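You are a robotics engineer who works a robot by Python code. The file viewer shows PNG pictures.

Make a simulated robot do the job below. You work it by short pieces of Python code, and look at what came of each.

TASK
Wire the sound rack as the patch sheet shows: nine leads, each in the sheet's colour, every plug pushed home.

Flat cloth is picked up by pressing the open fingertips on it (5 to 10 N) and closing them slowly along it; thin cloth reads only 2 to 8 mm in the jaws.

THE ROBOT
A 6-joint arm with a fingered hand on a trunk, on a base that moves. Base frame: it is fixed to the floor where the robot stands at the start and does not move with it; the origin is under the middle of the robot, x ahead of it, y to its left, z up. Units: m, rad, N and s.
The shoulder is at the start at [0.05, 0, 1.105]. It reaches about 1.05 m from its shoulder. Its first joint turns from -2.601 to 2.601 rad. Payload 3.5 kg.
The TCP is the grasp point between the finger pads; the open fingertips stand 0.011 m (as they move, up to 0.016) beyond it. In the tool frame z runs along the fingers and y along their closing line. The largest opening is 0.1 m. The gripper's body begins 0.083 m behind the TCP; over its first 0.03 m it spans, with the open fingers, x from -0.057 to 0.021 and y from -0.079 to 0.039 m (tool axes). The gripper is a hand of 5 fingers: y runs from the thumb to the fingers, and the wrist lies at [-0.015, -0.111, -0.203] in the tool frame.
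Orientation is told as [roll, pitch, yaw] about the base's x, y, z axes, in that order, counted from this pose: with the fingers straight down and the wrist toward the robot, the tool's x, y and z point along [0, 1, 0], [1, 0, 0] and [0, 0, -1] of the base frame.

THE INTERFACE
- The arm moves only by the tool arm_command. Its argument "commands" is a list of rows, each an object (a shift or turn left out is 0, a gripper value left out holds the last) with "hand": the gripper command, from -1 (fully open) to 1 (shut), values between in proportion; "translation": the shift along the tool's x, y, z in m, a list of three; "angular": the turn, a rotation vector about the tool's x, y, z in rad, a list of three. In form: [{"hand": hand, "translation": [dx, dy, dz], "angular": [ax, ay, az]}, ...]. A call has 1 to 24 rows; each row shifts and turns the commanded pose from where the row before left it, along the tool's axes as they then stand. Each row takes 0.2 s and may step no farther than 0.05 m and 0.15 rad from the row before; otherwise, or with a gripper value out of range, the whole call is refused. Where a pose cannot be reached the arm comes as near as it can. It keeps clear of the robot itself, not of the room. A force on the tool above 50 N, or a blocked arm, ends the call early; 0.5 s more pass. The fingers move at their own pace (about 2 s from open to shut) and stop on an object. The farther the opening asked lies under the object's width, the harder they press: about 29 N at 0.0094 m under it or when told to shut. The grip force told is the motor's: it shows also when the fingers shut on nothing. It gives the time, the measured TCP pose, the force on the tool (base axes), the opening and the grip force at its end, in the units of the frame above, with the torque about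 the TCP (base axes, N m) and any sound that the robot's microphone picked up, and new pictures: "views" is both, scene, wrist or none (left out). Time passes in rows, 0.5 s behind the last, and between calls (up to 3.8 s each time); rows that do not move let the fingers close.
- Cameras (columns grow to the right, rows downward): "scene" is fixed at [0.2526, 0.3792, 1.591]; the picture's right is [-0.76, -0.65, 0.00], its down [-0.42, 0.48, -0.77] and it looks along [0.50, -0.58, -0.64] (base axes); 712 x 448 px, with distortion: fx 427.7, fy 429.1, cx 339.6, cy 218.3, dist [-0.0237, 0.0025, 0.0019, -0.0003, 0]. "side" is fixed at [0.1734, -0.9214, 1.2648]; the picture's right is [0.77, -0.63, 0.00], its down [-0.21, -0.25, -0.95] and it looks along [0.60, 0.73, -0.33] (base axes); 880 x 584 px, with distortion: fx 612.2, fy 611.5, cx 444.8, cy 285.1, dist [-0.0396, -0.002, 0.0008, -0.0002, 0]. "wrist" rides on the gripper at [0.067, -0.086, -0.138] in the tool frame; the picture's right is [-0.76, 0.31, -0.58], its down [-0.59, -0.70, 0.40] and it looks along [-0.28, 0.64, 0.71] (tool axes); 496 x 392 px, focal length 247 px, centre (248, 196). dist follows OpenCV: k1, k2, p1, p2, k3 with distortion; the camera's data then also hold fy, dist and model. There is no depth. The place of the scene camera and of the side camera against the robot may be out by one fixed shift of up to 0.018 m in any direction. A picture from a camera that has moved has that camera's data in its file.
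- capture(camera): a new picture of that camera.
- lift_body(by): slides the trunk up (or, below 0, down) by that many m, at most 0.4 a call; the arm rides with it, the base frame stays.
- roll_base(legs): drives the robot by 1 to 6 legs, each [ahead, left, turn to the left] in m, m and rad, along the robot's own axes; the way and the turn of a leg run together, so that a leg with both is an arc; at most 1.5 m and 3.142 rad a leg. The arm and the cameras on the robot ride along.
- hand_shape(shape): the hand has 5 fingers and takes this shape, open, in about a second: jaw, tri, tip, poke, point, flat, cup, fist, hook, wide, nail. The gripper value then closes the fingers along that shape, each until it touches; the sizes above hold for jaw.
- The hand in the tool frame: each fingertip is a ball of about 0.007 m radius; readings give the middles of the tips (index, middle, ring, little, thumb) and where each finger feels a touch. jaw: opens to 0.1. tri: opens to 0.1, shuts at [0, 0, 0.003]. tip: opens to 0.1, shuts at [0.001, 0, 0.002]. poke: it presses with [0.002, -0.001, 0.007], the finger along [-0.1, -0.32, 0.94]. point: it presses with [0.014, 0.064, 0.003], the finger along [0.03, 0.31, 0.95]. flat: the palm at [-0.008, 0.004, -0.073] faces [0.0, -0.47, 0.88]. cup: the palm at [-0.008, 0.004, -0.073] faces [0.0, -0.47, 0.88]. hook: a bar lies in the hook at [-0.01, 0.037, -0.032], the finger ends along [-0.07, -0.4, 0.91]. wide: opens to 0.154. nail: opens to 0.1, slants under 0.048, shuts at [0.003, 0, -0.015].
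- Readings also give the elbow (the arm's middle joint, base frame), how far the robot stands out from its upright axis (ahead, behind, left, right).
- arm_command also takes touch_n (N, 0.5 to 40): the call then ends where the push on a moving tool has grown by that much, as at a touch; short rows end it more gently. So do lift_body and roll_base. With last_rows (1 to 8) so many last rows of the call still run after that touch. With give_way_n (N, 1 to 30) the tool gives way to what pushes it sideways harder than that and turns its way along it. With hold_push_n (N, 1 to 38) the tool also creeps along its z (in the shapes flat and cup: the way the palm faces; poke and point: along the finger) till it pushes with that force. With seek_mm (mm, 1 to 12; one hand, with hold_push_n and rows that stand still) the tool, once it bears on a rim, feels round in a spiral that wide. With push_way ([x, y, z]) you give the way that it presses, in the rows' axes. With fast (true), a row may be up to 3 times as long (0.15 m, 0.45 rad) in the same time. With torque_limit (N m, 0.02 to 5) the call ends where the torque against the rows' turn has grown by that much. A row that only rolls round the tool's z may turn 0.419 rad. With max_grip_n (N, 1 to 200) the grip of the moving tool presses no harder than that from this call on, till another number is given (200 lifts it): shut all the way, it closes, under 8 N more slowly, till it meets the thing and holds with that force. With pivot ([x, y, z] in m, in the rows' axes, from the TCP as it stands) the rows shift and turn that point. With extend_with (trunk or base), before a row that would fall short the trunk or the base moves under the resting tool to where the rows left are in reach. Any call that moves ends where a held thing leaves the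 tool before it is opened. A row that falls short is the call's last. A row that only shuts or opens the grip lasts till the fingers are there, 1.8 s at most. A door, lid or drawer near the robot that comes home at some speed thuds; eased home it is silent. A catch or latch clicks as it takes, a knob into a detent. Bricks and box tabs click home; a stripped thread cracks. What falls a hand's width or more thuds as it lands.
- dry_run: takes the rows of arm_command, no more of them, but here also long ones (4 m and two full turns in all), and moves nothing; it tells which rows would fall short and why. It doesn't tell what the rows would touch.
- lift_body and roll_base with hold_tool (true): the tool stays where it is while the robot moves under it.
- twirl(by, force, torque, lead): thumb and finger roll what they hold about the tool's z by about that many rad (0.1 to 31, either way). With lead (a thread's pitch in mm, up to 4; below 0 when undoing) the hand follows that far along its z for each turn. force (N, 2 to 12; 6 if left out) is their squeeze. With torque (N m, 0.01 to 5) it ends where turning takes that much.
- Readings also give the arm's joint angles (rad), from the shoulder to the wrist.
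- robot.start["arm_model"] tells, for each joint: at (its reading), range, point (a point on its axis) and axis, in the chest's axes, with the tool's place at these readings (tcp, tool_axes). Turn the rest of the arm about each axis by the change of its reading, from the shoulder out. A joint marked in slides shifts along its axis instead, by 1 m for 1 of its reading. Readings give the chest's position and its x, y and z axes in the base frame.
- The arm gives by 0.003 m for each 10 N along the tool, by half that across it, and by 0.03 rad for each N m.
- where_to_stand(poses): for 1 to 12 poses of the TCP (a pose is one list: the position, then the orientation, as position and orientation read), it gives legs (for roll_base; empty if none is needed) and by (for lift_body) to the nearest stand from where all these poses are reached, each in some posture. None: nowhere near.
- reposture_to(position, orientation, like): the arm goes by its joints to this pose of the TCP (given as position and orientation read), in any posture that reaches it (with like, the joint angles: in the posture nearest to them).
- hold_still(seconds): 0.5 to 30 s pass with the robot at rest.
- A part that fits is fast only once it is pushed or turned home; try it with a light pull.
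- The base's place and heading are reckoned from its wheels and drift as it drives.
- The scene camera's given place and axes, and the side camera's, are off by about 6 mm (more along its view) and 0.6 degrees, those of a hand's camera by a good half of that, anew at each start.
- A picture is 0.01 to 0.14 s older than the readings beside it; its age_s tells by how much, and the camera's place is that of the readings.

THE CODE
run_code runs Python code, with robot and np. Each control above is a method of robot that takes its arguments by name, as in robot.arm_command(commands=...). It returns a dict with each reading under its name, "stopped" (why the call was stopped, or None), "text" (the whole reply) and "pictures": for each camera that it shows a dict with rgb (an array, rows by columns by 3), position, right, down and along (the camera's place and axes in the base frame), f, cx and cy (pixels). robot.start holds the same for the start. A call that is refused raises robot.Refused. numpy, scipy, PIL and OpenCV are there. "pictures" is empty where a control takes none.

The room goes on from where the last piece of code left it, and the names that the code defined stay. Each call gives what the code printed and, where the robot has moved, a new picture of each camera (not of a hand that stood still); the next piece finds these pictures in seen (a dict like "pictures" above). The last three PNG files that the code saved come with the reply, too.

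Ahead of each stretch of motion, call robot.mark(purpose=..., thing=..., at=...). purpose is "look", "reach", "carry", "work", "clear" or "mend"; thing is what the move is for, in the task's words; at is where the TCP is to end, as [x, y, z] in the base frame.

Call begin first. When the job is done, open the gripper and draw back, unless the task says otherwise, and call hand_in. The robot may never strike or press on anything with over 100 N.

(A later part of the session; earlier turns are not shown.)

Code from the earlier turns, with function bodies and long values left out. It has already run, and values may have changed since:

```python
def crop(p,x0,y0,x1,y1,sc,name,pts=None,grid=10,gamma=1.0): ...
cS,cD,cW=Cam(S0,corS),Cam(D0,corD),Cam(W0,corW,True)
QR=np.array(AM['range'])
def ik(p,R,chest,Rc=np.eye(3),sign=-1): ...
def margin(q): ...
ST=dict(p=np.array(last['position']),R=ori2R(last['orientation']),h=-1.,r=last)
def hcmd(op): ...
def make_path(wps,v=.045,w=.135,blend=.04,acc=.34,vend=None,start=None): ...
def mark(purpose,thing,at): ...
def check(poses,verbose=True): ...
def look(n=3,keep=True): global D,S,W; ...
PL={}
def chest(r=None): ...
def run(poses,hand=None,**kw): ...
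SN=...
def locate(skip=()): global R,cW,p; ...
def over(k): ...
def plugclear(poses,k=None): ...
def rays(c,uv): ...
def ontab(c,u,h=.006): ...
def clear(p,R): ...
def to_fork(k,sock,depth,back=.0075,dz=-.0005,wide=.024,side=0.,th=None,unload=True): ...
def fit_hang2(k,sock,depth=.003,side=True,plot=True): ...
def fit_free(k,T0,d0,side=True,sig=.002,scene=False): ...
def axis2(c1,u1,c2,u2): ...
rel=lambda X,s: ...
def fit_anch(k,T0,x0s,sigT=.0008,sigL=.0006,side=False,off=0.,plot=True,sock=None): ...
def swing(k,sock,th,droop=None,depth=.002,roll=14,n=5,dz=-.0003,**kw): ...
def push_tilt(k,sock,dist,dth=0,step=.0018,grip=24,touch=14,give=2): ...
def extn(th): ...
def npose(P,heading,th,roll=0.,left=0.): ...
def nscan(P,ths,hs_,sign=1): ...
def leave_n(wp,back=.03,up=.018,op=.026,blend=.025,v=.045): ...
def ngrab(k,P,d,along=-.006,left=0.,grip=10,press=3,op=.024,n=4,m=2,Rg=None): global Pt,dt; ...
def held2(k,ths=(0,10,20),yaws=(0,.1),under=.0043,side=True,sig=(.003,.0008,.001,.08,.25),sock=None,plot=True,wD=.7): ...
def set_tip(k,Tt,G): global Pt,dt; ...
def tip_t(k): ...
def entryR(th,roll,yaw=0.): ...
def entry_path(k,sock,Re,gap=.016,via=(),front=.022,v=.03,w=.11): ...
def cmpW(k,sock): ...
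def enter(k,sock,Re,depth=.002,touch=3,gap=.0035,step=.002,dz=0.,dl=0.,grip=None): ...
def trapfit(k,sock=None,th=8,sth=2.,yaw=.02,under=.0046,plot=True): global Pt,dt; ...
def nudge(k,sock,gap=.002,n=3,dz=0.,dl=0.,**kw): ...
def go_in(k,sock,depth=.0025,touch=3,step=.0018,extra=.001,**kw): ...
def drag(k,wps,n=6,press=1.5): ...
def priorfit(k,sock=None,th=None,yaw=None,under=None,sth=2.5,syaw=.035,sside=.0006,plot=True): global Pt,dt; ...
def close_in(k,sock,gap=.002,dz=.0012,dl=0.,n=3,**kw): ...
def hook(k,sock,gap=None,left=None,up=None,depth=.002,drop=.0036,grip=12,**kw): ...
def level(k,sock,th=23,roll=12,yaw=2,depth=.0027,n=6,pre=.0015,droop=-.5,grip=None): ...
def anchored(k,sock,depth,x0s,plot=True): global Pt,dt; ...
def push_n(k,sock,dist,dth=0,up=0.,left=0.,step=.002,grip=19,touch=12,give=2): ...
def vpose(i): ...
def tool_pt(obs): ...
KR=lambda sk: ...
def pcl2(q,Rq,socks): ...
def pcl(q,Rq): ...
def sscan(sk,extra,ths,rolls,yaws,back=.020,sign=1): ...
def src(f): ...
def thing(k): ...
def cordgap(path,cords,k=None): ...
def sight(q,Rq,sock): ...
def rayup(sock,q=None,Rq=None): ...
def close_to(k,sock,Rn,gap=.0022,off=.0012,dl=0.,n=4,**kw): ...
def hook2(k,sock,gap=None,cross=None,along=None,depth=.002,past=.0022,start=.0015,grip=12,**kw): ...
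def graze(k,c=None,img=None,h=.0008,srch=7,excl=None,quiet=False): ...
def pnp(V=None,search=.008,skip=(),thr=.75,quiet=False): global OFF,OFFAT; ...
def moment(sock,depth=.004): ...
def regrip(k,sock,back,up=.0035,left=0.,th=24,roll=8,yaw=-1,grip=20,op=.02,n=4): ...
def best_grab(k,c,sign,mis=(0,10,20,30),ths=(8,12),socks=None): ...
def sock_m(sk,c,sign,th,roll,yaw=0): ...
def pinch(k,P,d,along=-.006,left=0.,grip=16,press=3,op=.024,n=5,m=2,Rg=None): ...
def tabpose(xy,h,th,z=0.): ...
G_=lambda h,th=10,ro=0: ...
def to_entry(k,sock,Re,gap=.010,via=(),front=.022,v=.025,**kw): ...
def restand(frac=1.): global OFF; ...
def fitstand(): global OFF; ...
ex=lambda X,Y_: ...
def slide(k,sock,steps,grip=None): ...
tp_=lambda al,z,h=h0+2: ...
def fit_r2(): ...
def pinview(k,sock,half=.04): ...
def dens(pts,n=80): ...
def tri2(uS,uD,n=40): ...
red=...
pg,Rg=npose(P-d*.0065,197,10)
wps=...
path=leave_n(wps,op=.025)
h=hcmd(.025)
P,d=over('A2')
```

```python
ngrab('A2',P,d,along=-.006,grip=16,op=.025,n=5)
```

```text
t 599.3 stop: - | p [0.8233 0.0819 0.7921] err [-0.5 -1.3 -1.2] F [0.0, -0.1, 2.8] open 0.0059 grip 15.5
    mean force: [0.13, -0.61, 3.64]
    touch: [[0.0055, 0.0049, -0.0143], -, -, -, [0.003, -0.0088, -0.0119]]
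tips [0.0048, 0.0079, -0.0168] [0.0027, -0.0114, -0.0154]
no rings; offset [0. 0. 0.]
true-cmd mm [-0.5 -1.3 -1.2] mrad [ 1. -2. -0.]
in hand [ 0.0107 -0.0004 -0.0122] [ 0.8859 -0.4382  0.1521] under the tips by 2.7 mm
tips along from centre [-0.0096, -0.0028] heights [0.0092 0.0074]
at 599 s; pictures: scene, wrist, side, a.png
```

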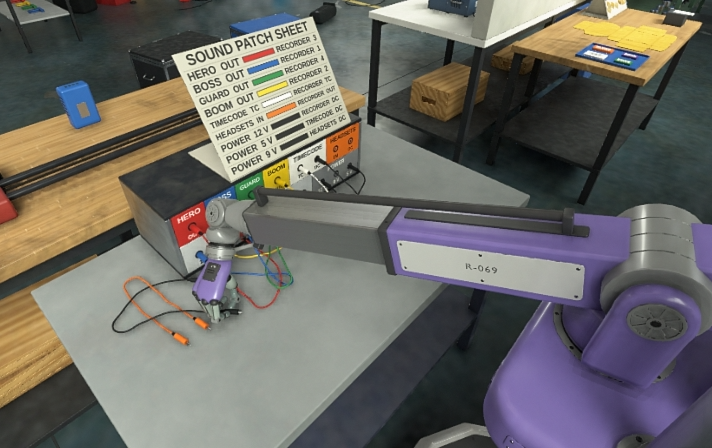

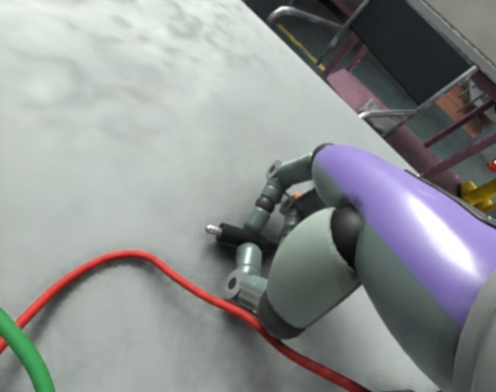

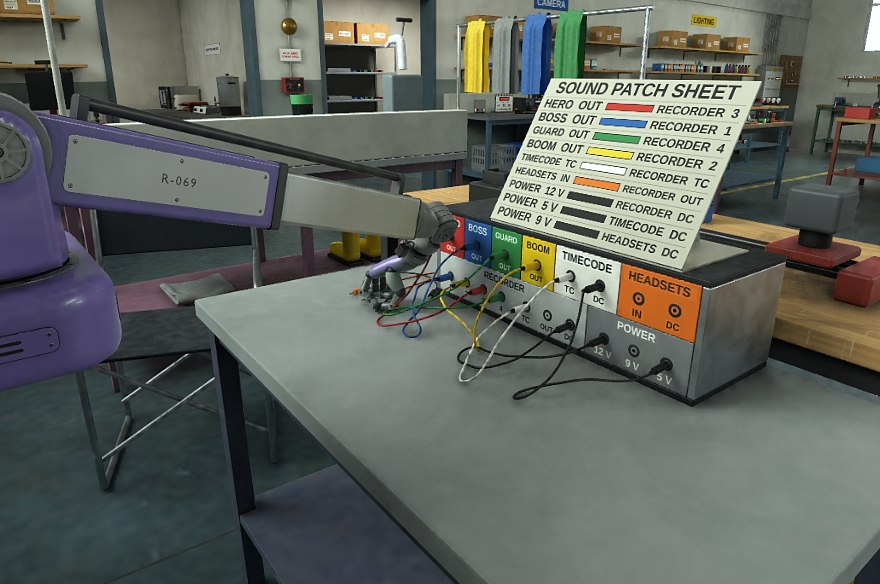

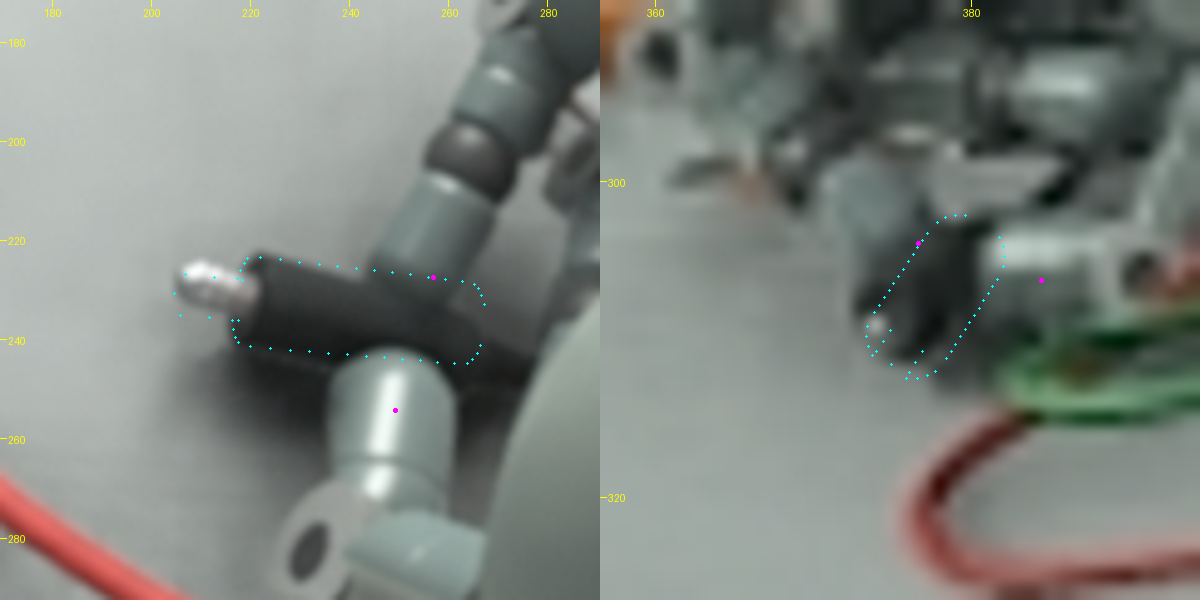

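```python
p0=ST['p'].copy();R0_=ST['R']
path=make_path([(p0+[0,0,.022],R0_),(p0+[-.035,.02,.07],G_(190,10))],v=.025,blend=.015,acc=.25);check(path)
mark('carry',thing('A2')+' to '+SN['P9'],path[-1][0]);r=run(path,1.,max_grip_n=14);print(r['fingertips'][0],r['fingertips'][4])
robot.capture(camera='wrist');locate();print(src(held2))
Pt,dt=held2('A2',ths=(0,10,20),yaws=(-.25,0),side=False)
```

```text
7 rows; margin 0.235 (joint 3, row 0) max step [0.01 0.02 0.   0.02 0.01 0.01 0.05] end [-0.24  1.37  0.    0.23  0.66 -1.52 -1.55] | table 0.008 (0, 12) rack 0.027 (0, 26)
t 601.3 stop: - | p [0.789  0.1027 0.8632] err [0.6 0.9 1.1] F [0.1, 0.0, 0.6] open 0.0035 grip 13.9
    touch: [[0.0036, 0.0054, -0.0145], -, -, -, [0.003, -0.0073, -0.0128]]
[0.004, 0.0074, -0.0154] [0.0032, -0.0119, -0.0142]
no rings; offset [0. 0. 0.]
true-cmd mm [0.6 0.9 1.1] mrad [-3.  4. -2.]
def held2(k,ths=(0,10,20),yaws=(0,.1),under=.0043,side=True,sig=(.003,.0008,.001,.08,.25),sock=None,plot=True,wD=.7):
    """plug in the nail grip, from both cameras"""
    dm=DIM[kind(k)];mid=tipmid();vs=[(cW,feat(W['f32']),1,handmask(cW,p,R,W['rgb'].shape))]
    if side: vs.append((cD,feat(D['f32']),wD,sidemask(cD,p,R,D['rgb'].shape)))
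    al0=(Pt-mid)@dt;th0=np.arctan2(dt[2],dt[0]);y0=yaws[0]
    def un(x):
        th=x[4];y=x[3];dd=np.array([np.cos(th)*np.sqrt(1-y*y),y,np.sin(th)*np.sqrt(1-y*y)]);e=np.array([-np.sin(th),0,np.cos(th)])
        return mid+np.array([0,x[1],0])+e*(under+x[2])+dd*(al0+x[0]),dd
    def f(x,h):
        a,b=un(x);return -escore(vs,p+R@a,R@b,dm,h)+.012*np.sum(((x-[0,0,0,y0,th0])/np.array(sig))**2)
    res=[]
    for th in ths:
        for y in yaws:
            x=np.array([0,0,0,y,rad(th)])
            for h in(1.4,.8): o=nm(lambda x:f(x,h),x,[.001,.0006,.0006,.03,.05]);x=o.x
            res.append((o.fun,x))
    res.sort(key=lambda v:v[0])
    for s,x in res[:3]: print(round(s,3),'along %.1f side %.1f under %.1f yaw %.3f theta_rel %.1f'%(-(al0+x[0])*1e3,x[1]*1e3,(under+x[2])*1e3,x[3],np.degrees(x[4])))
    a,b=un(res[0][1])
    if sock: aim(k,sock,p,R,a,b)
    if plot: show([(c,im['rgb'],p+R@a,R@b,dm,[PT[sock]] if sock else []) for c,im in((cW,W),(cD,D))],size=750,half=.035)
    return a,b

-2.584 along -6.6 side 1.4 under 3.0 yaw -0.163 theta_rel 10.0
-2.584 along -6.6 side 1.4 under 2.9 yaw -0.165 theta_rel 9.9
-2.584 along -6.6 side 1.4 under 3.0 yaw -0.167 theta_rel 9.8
at 601 s; pictures: scene, wrist, side, a.png
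```

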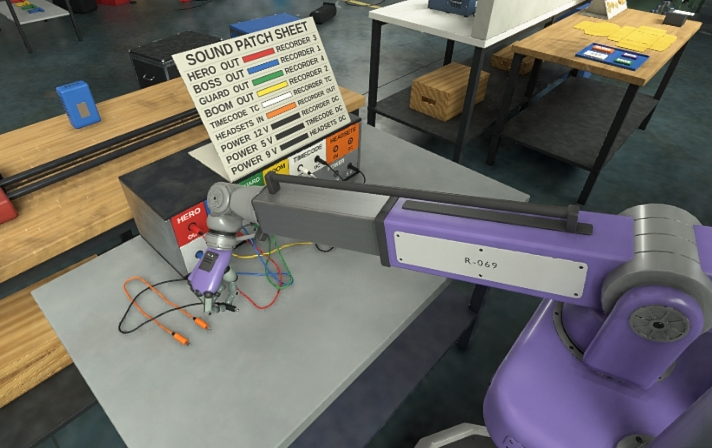

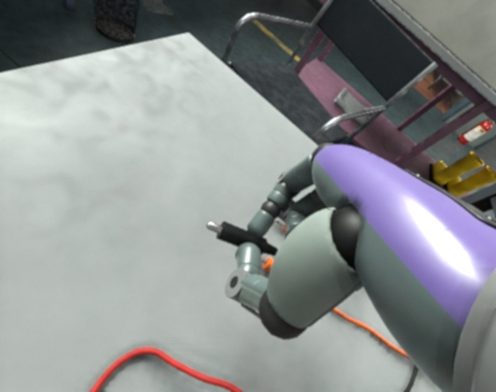

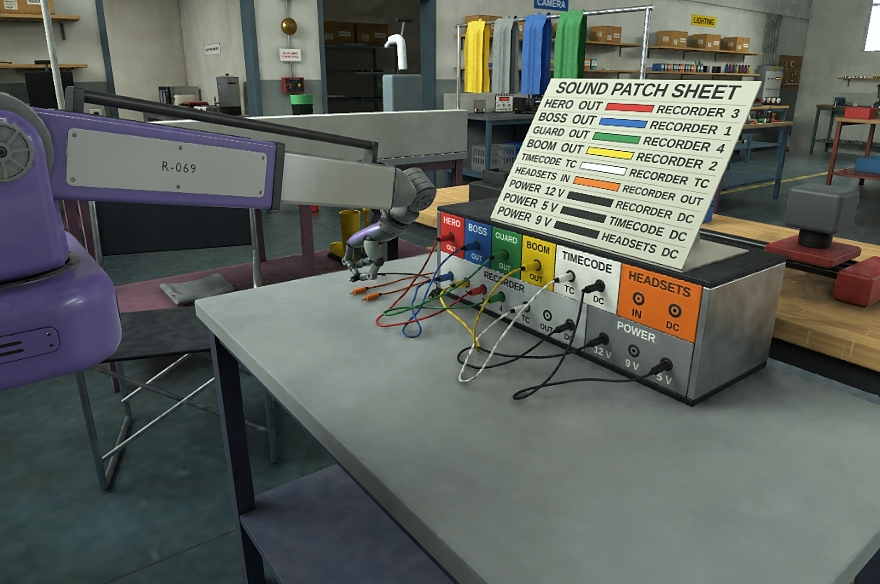

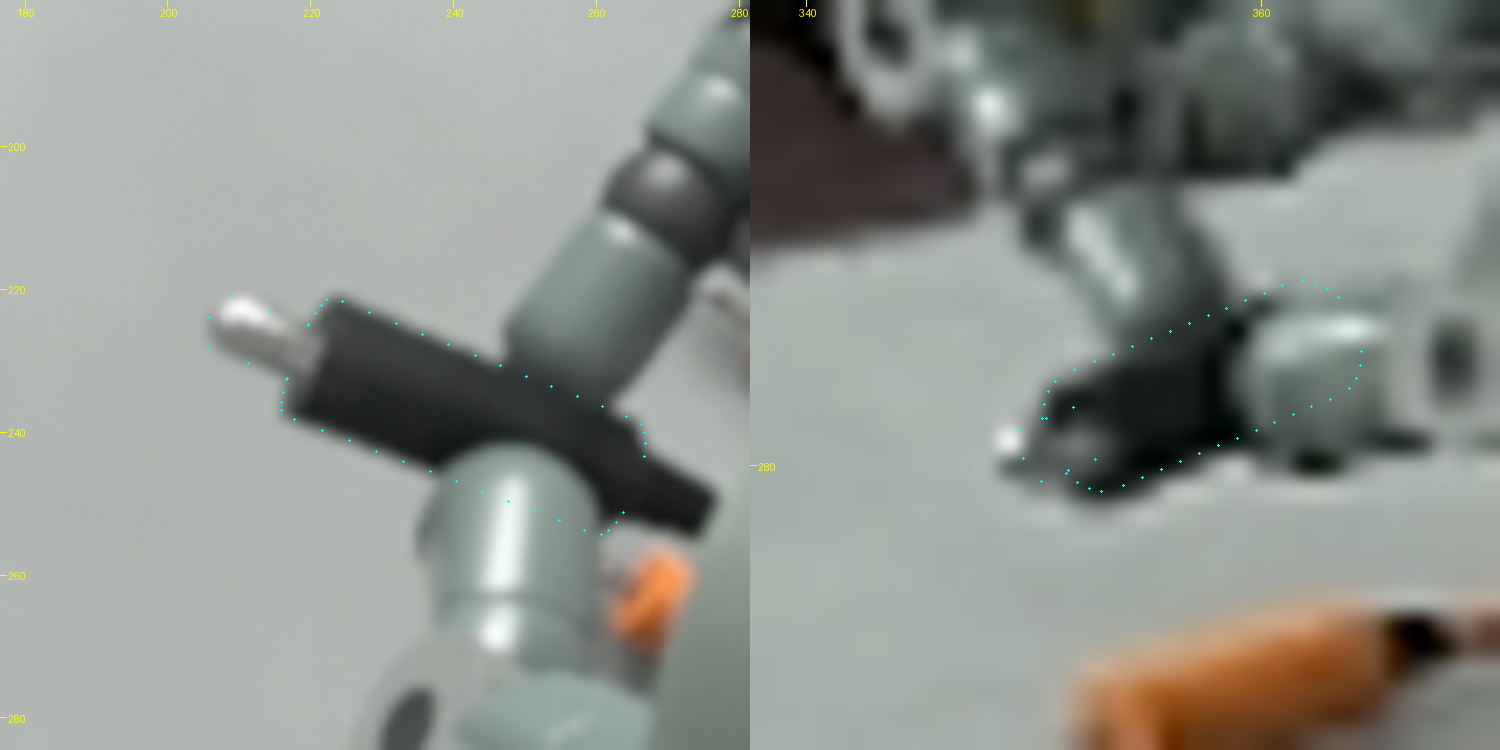

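```python
c_,Rc_=chest()
for q,h,th in [((.66,.19,.99),150,10),((.58,.20,1.08),110,10),((.56,.22,1.10),80,10),((.58,.1,1.12),20,10),((.58,0,1.12),-20,10),((.58,-.15,1.12),-45,10),((.60,-.26,1.12),-50,10),((.62,-.26,1.12),-50,10),((.62,-.26,1.12),-50,25),((.64,-.5,1.12),-50,10),((.66,-.75,1.12),-50,10),((.66,-.75,1.12),-30,10)]:
    Q=ik(np.array(q),G_(h,th),c_,Rc_,-1);print(q,h,th,Q.round(2),margin(Q))
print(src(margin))
```

```text
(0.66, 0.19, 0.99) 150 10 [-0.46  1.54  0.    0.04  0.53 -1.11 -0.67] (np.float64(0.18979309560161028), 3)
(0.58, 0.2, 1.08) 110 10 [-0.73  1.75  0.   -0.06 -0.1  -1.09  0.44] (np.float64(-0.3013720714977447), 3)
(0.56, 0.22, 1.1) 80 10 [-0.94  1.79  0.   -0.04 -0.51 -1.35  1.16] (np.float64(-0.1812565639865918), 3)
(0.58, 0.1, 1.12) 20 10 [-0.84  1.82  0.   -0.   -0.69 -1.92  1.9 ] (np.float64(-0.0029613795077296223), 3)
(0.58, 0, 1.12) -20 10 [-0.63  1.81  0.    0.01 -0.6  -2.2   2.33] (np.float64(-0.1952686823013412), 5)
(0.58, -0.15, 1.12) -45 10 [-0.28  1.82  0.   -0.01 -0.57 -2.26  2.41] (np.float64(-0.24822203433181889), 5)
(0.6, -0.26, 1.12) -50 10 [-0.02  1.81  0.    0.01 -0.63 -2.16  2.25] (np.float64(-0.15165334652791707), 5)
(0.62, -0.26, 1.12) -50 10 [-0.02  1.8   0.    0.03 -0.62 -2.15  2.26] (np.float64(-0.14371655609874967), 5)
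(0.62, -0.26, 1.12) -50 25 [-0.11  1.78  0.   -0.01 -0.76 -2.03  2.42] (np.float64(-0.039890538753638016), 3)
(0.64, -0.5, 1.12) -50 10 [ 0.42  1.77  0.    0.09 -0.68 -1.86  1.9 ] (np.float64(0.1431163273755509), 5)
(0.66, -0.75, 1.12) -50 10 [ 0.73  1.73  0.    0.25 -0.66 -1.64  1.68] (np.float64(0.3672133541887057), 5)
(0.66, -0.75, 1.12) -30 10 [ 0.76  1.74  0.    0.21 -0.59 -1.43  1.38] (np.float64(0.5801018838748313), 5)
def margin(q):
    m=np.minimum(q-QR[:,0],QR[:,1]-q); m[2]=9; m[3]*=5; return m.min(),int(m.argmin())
at 601 s; pictures: none, as the robot has not moved
```

```python
for z in (.92,1.0,1.06,1.12):
  for y in (.2,.1,0,-.1,-.2,-.3,-.45):
    best=None
    for x in np.arange(.52,.80,.01):
        ok=[(margin(ik(np.array([x,y,z]),G_(h,th,ro),c_,Rc_,-1))[0],h,th,ro) for h in(-55,-40,-20,0,20) for th in(10,20) for ro in (0,-12,12)]
        m=max(ok)
        if m[0]>.05: best=(round(x,2),m[1:]);break
    print(z,y,best,end=' | ')
  print()
```

```text
0.92 0.2 (np.float64(0.52), (20, 20, -12)) | 0.92 0.1 (np.float64(0.52), (-20, 20, 0)) | 0.92 0 (np.float64(0.56), (-20, 20, -12)) | 0.92 -0.1 (np.float64(0.6), (-40, 10, 0)) | 0.92 -0.2 (np.float64(0.59), (-40, 10, -12)) | 0.92 -0.3 (np.float64(0.57), (-55, 10, -12)) | 0.92 -0.45 (np.float64(0.54), (-55, 10, -12)) | 
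1.0 0.2 (np.float64(0.52), (20, 10, 0)) | 1.0 0.1 (np.float64(0.56), (0, 10, 0)) | 1.0 0 (np.float64(0.61), (-40, 10, 12)) | 1.0 -0.1 (np.float64(0.64), (-55, 20, 12)) | 1.0 -0.2 (np.float64(0.64), (-40, 10, 0)) | 1.0 -0.3 (np.float64(0.61), (-55, 10, 0)) | 1.0 -0.45 (np.float64(0.55), (-55, 10, -12)) | 
1.06 0.2 (np.float64(0.52), (0, 20, 12)) | 1.06 0.1 (np.float64(0.59), (0, 20, 0)) | 1.06 0 (np.float64(0.63), (-20, 10, 12)) | 1.06 -0.1 (np.float64(0.66), (-40, 20, 12)) | 1.06 -0.2 (np.float64(0.66), (-20, 10, -12)) | 1.06 -0.3 (np.float64(0.64), (-40, 10, 0)) | 1.06 -0.45 (np.float64(0.55), (-55, 10, -12)) | 
1.12 0.2 (np.float64(0.52), (20, 20, 0)) | 1.12 0.1 (np.float64(0.59), (20, 10, -12)) | 1.12 0 (np.float64(0.65), (0, 20, -12)) | 1.12 -0.1 (np.float64(0.67), (-20, 20, 0)) | 1.12 -0.2 (np.float64(0.66), (-20, 10, 0)) | 1.12 -0.3 (np.float64(0.65), (-40, 10, 12)) | 1.12 -0.45 (np.float64(0.58), (-55, 20, -12)) |
at 601 s; pictures: none, as the robot has not moved
```

```python
for z in (1.18,1.23):
  for y in (.2,.1,0,-.1,-.2,-.3,-.45,-.6):
    best=None
    for x in np.arange(.52,.85,.01):
        ok=[(round(margin(ik(np.array([x,y,z]),G_(h,th,ro),c_,Rc_,-1))[0],2),h,th,ro) for h in(-40,-20,0,20,50) for th in(10,20,30) for ro in (0,-12,12)]
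        m=max(ok)
        if m[0]>.05: best=(round(float(x),2),m[1:]);break
    print(z,y,best,end=' | ')
  print()
for h in (190,160,130,100,70,40,10):
    print(h,[round(float(margin(ik(np.array(q),G_(h,15),c_,Rc_,-1))[0]),2) for q in [(.76,.14,.95),(.74,.17,1.05),(.72,.19,1.15),(.68,.2,1.2),(.62,.22,1.2),(.58,.24,1.2)]])
print(QR.round(2))
```

```text
1.18 0.2 (0.53, (20, 20, 12)) | 1.18 0.1 (0.6, (20, 10, 12)) | 1.18 0 (0.65, (0, 20, 0)) | 1.18 -0.1 (0.66, (0, 10, 0)) | 1.18 -0.2 (0.67, (-20, 20, -12)) | 1.18 -0.3 (0.65, (-20, 10, -12)) | 1.18 -0.45 (0.57, (-40, 10, -12)) | 1.18 -0.6 (0.52, (50, 30, 12)) | 
1.23 0.2 (0.52, (50, 10, 0)) | 1.23 0.1 (0.59, (20, 20, 0)) | 1.23 0 (0.63, (20, 10, 0)) | 1.23 -0.1 (0.67, (20, 10, 12)) | 1.23 -0.2 (0.66, (0, 10, 12)) | 1.23 -0.3 (0.65, (-40, 30, 0)) | 1.23 -0.45 (0.58, (-20, 10, 12)) | 1.23 -0.6 (0.52, (50, 10, 12)) | 
190 [0.37, 0.29, 0.2, 0.16, 0.19, 0.22]
160 [0.69, 0.6, 0.5, 0.44, 0.4, 0.28]
130 [0.44, 0.38, 0.41, 0.34, 0.14, 0.04]
100 [0.24, 0.21, 0.26, 0.2, 0.03, -0.04]
70 [0.25, 0.24, 0.3, 0.26, 0.13, 0.09]
40 [0.45, 0.46, 0.42, 0.31, 0.23, 0.18]
10 [0.4, 0.24, 0.1, -0.0, -0.07, -0.12]
[[-2.57  2.57]
 [ 0.66  2.41]
 [ 0.    0.  ]
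 [ 0.    0.33]
 [-2.86  2.86]
 [-2.01  2.01]
 [-3.    3.  ]]
at 601 s; pictures: none, as the robot has not moved
```

```python
path=make_path([(np.array([.75,.16,1.02]),G_(160,14)),(np.array([.71,.19,1.15]),G_(115,16))],v=.032,w=.11,blend=.04,acc=.25);check(path)
mark('carry',thing('A2')+' to '+SN['P9'],path[-1][0]);r=run(path,1.);print(r['fingertips'][0],r['fingertips'][4])
robot.capture(camera='wrist');locate()
Pt,dt=held2('A2',ths=(0,10),yaws=(-.16,),side=False)
crop(S,60,160,330,400,4,'b.png',grid=50);crop(D,250,60,520,350,3.5,'c.png',grid=50)
```

```text
16 rows; margin 0.266 (joint 3, row 15) max step [0.03 0.04 0.   0.02 0.08 0.04 0.15] end [-0.49  1.84  0.    0.05  0.22 -1.17  0.12] | table 0.080 (0, 12) rack 0.095 (0, 26)
t 604.9 stop: - | p [0.7116 0.1927 1.1503] err [1.6 2.7 0.3] F [0.0, 0.1, 0.5] open 0.0035 grip 13.6
    touch: [[0.0021, 0.0046, -0.0138], -, -, -, [0.0032, -0.007, -0.0131]]
[0.004, 0.0074, -0.0154] [0.0032, -0.0119, -0.0142]
no rings; offset [0. 0. 0.]
true-cmd mm [1.6 2.7 0.3] mrad [-1.  8. -2.]
-2.869 along -6.3 side 1.1 under 3.2 yaw -0.199 theta_rel 3.4
-2.869 along -6.3 side 1.2 under 3.2 yaw -0.199 theta_rel 3.4
at 605 s; pictures: scene, wrist, side, a.png, b.png, c.png
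```

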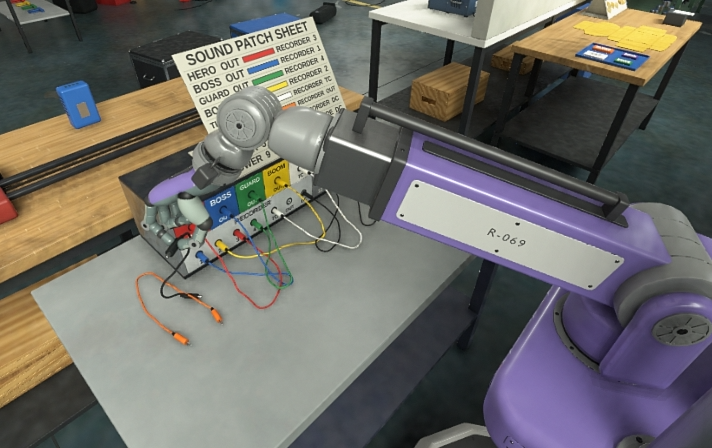

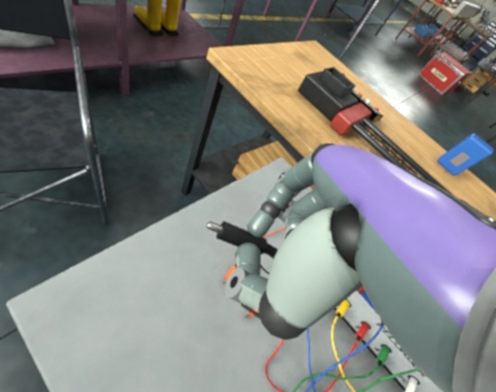

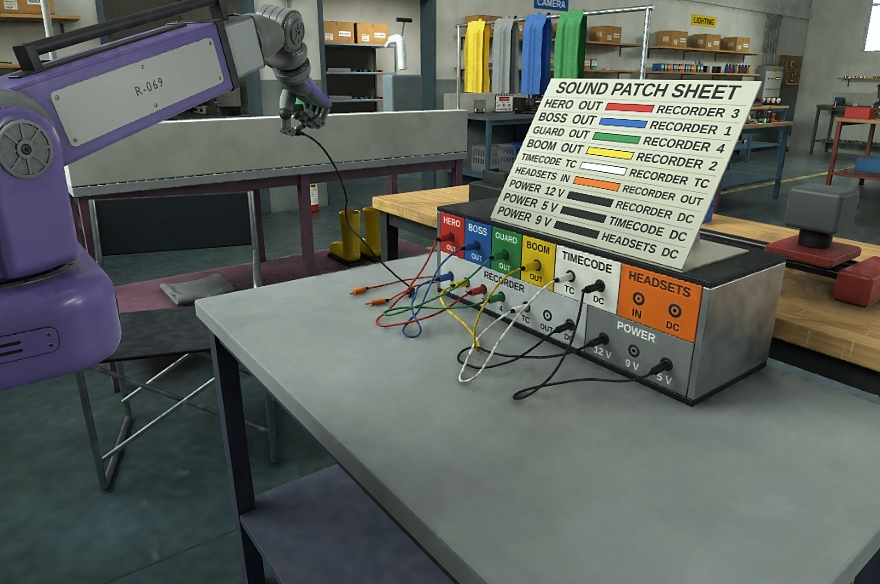

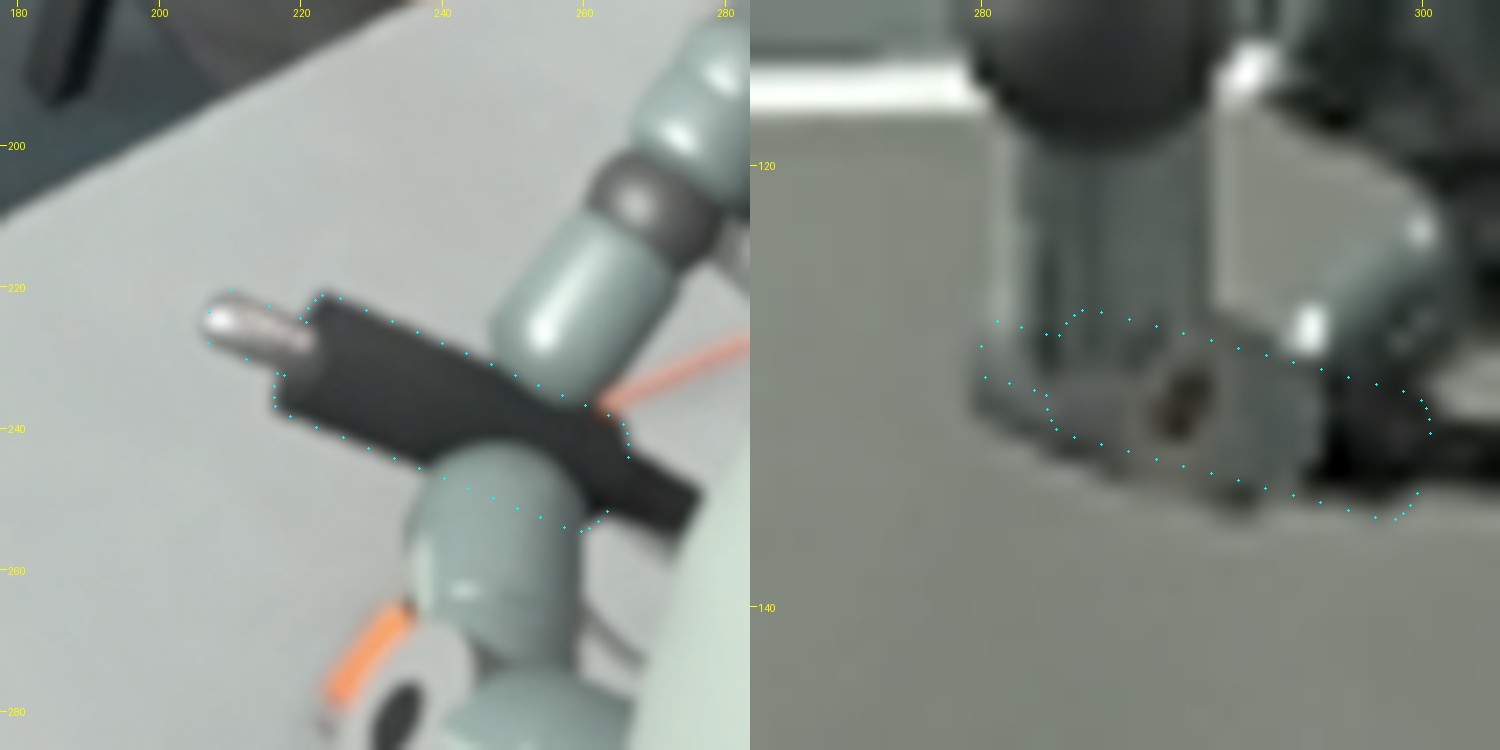

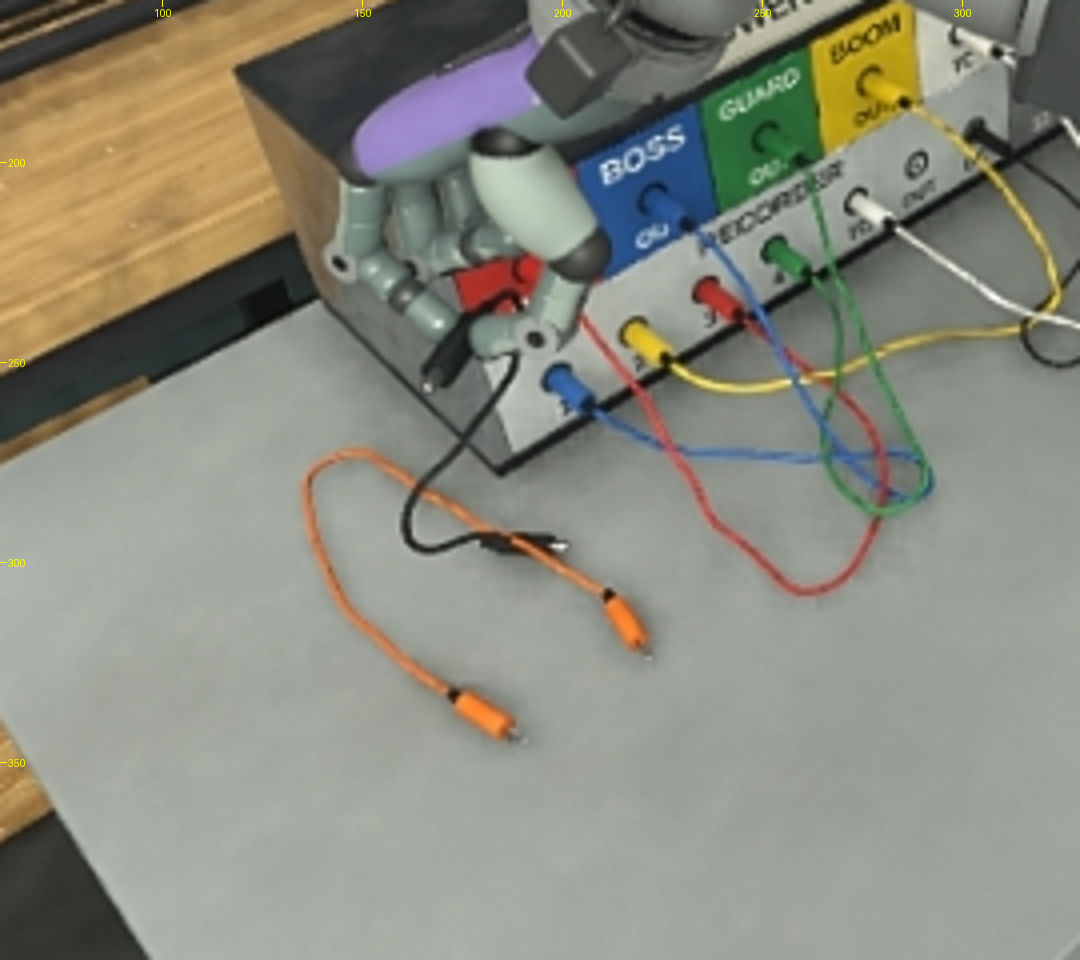

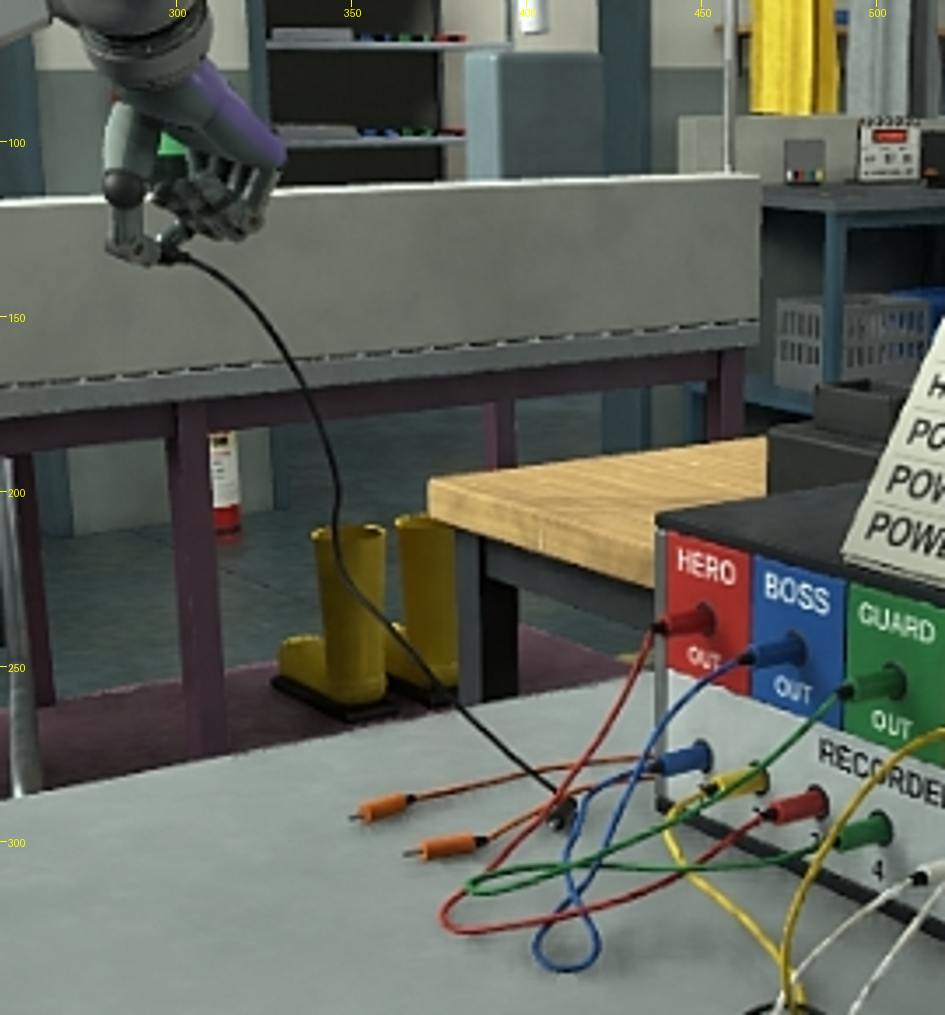

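```python
path=make_path([(np.array([.645,.225,1.195]),G_(78,16)),(np.array([.565,.215,1.22]),G_(42,16))],v=.028,w=.12,blend=.04,acc=.25);m=check(path)
assert m[0]>.03
mark('carry',thing('A2')+' to '+SN['P9'],path[-1][0]);r=run(path,1.);print(r['fingertips'][0],r['fingertips'][4])
robot.capture(camera='wrist');locate()
Pt,dt=held2('A2',ths=(0,10),yaws=(-.18,),side=False)
crop(S,60,160,330,400,4,'b.png',grid=50);crop(D,200,30,520,350,3,'c.png',grid=50)
```

```text
14 rows; margin 0.144 (joint 3, row 5) max step [0.06 0.02 0.   0.01 0.12 0.09 0.17] end [-1.02  1.98  0.    0.04 -0.72 -1.83  1.69] | table 0.362 (0, 12) rack 0.301 (0, 7)
t 609.2 stop: - | p [0.5658 0.2175 1.2203] err [0.8 2.5 0.3] F [-0.4, -0.1, 0.1] open 0.0029 grip 13.6
    touch: [[0.0031, 0.0048, -0.0129], -, -, -, [0.0033, -0.0065, -0.0121]]
[0.004, 0.0074, -0.0154] [0.0021, -0.0119, -0.0141]
no rings; offset [0. 0. 0.]
true-cmd mm [0.8 2.5 0.3] mrad [-3. -1.  2.]
-2.688 along -7.0 side 0.9 under 3.3 yaw -0.151 theta_rel 5.4
-2.68 along -6.8 side 0.9 under 3.0 yaw -0.219 theta_rel 0.3
at 609 s; pictures: scene, wrist, side, a.png, b.png, c.png
```

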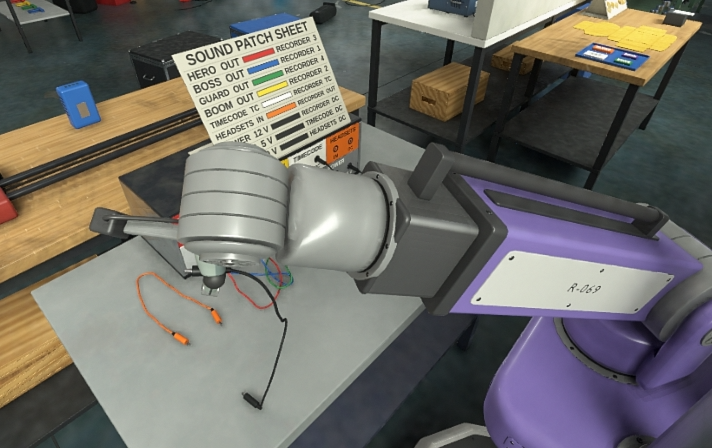

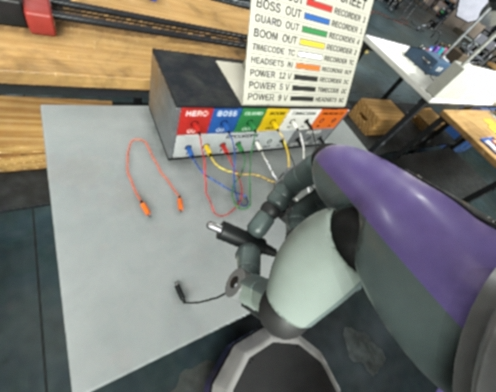

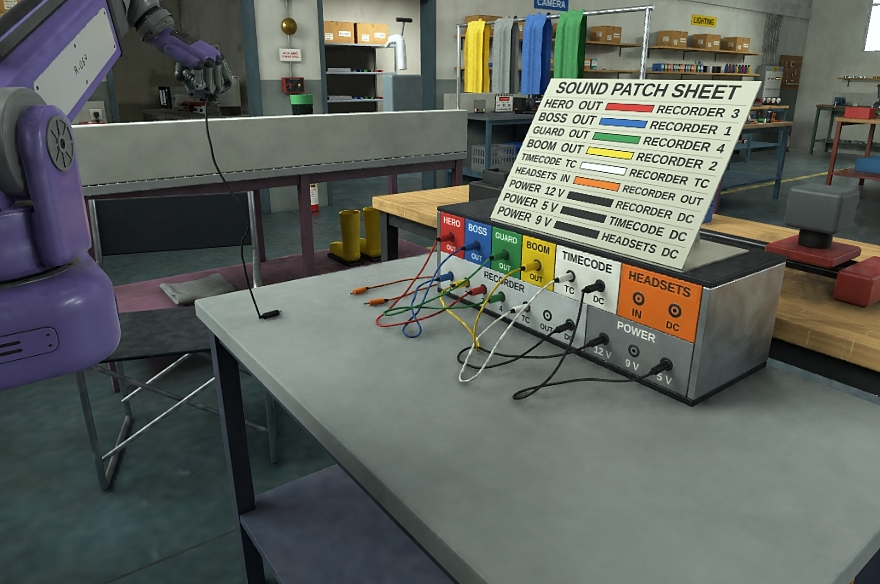

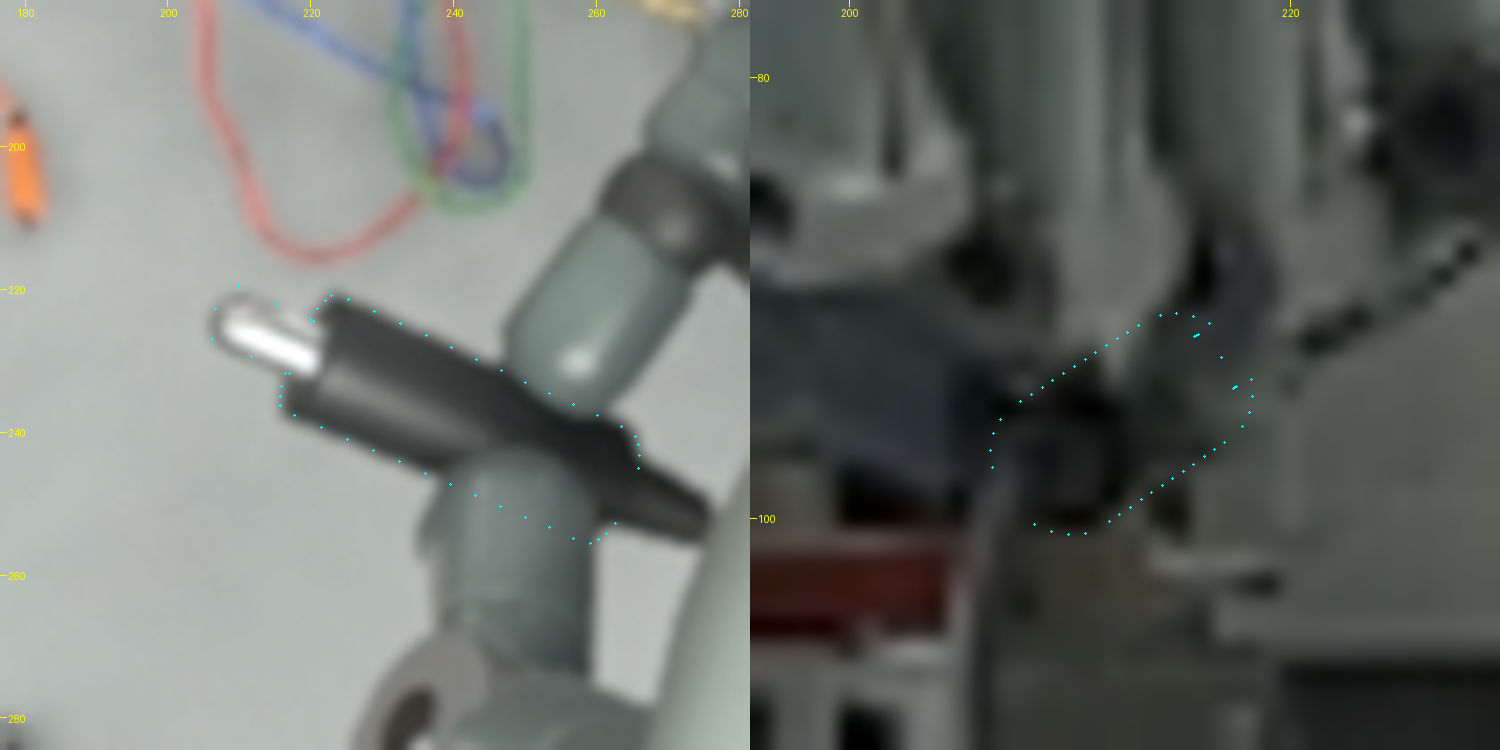

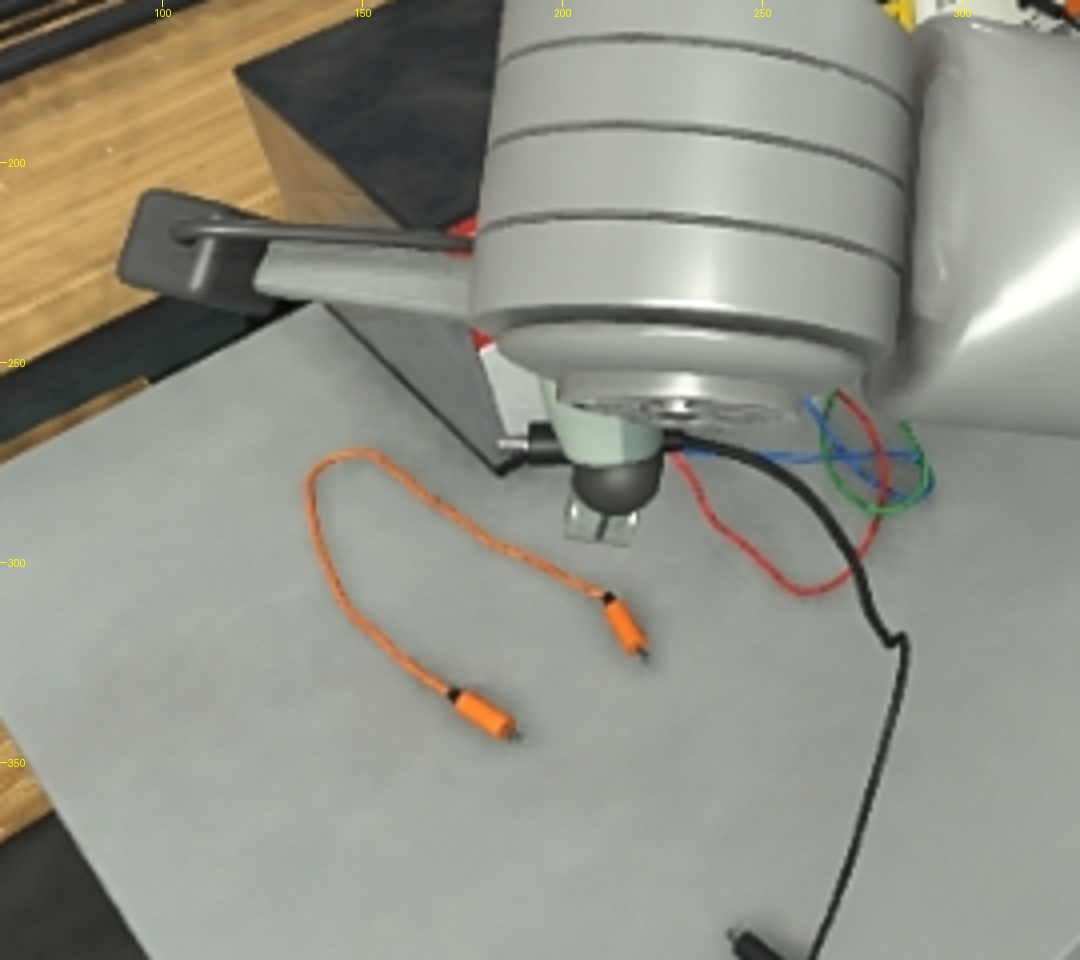

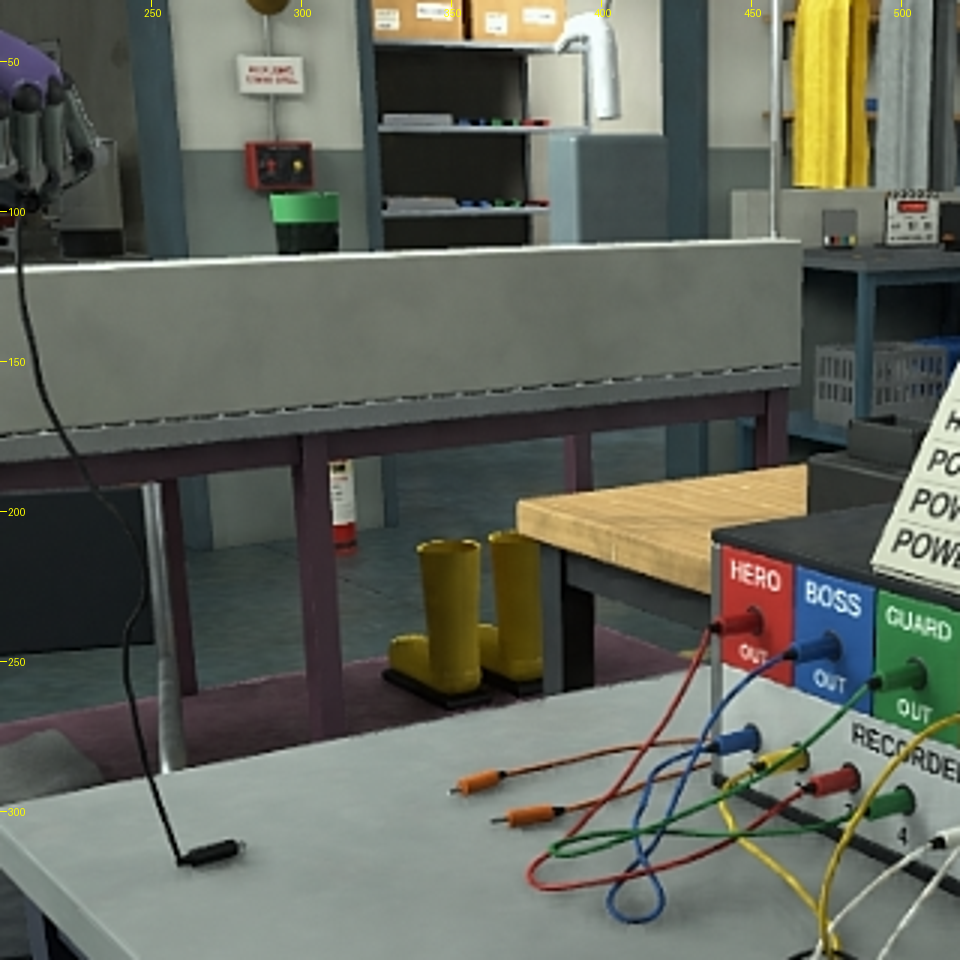

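```python
wps=[(np.array([.62,.10,1.215]),G_(25,16)),(np.array([.678,-.05,1.21]),G_(8,16)),(np.array([.685,-.2,1.21]),G_(-5,16)),(np.array([.67,-.36,1.21]),G_(-15,16)),(np.array([.645,-.64,1.20]),G_(-20,16)),(np.array([.78,-.64,1.0]),G_(-26,14)),(np.array([.82,-.55,.915]),G_(-28,14))]
path=make_path(wps,v=.04,w=.12,blend=.06,acc=.2);m=check(path);plugclear(path,'A2')
print([round(float(margin(ik(q,Rq,c_,Rc_,-1))[0]),2) for q,Rq in path])
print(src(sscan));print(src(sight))
```

```text
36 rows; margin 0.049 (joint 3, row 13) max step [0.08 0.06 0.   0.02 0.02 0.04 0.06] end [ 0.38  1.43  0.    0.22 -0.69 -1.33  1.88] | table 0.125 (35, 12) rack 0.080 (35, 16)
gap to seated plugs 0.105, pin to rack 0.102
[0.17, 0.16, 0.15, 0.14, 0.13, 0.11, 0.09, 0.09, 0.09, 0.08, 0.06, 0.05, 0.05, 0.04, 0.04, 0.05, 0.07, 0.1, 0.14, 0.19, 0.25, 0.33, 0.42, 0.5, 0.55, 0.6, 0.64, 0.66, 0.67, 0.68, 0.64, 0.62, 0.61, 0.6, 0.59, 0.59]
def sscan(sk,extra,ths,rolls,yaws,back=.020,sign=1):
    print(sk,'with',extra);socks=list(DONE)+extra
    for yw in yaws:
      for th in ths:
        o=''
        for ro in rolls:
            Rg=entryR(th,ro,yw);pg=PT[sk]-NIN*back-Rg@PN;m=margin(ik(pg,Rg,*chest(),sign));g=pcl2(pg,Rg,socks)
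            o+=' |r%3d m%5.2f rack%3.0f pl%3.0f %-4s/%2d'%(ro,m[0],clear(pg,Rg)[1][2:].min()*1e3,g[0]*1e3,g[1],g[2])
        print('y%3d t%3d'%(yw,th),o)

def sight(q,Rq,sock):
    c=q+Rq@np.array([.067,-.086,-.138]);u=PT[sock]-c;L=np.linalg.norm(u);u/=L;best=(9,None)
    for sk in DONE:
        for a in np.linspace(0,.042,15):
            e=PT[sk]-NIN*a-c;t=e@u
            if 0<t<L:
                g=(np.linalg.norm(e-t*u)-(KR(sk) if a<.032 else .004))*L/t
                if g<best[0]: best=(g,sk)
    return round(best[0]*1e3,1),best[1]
at 609 s; pictures: none, as the robot has not moved
```

```python
mark('carry',thing('A2')+' to '+SN['P9'],path[-1][0]);r=run(path,1.);print(r['fingertips'][0],r['fingertips'][4])
robot.capture(camera='wrist');locate()
Pt,dt=held2('A2',ths=(-5,5,15),yaws=(-.16,))
crop(D,380,220,760,500,3,'c.png',grid=50)
```

```text
t 614.0 stop: - | p [ 0.6688 -0.3838  1.2092] err [1.1 2.8 0.3] F [-0.6, 0.4, 0.7] open 0.0029 grip 14.4
    touch: [[0.0031, 0.0054, -0.0137], -, -, -, [0.0038, -0.0075, -0.0121]]
t 618.8 stop: - | p [ 0.822  -0.5483  0.9151] err [2.  1.7 0.1] F [0.2, -0.3, -0.9] open 0.0033 grip 6.2
    touch: [[0.0035, 0.0053, -0.0134], -, -, -, [0.0028, -0.006, -0.0118]]
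[0.004, 0.0074, -0.0154] [0.0027, -0.0111, -0.0142]
no rings; offset [0. 0. 0.]
true-cmd mm [2.  1.7 0.1] mrad [-1.  2. -1.]
-3.131 along -7.0 side 1.3 under 4.6 yaw -0.051 theta_rel 9.5
-3.023 along -6.8 side 1.1 under 4.2 yaw -0.122 theta_rel 3.4
-3.017 along -6.8 side 0.9 under 4.0 yaw -0.148 theta_rel 0.2
at 619 s; pictures: scene, wrist, side, a.png, c.png
```

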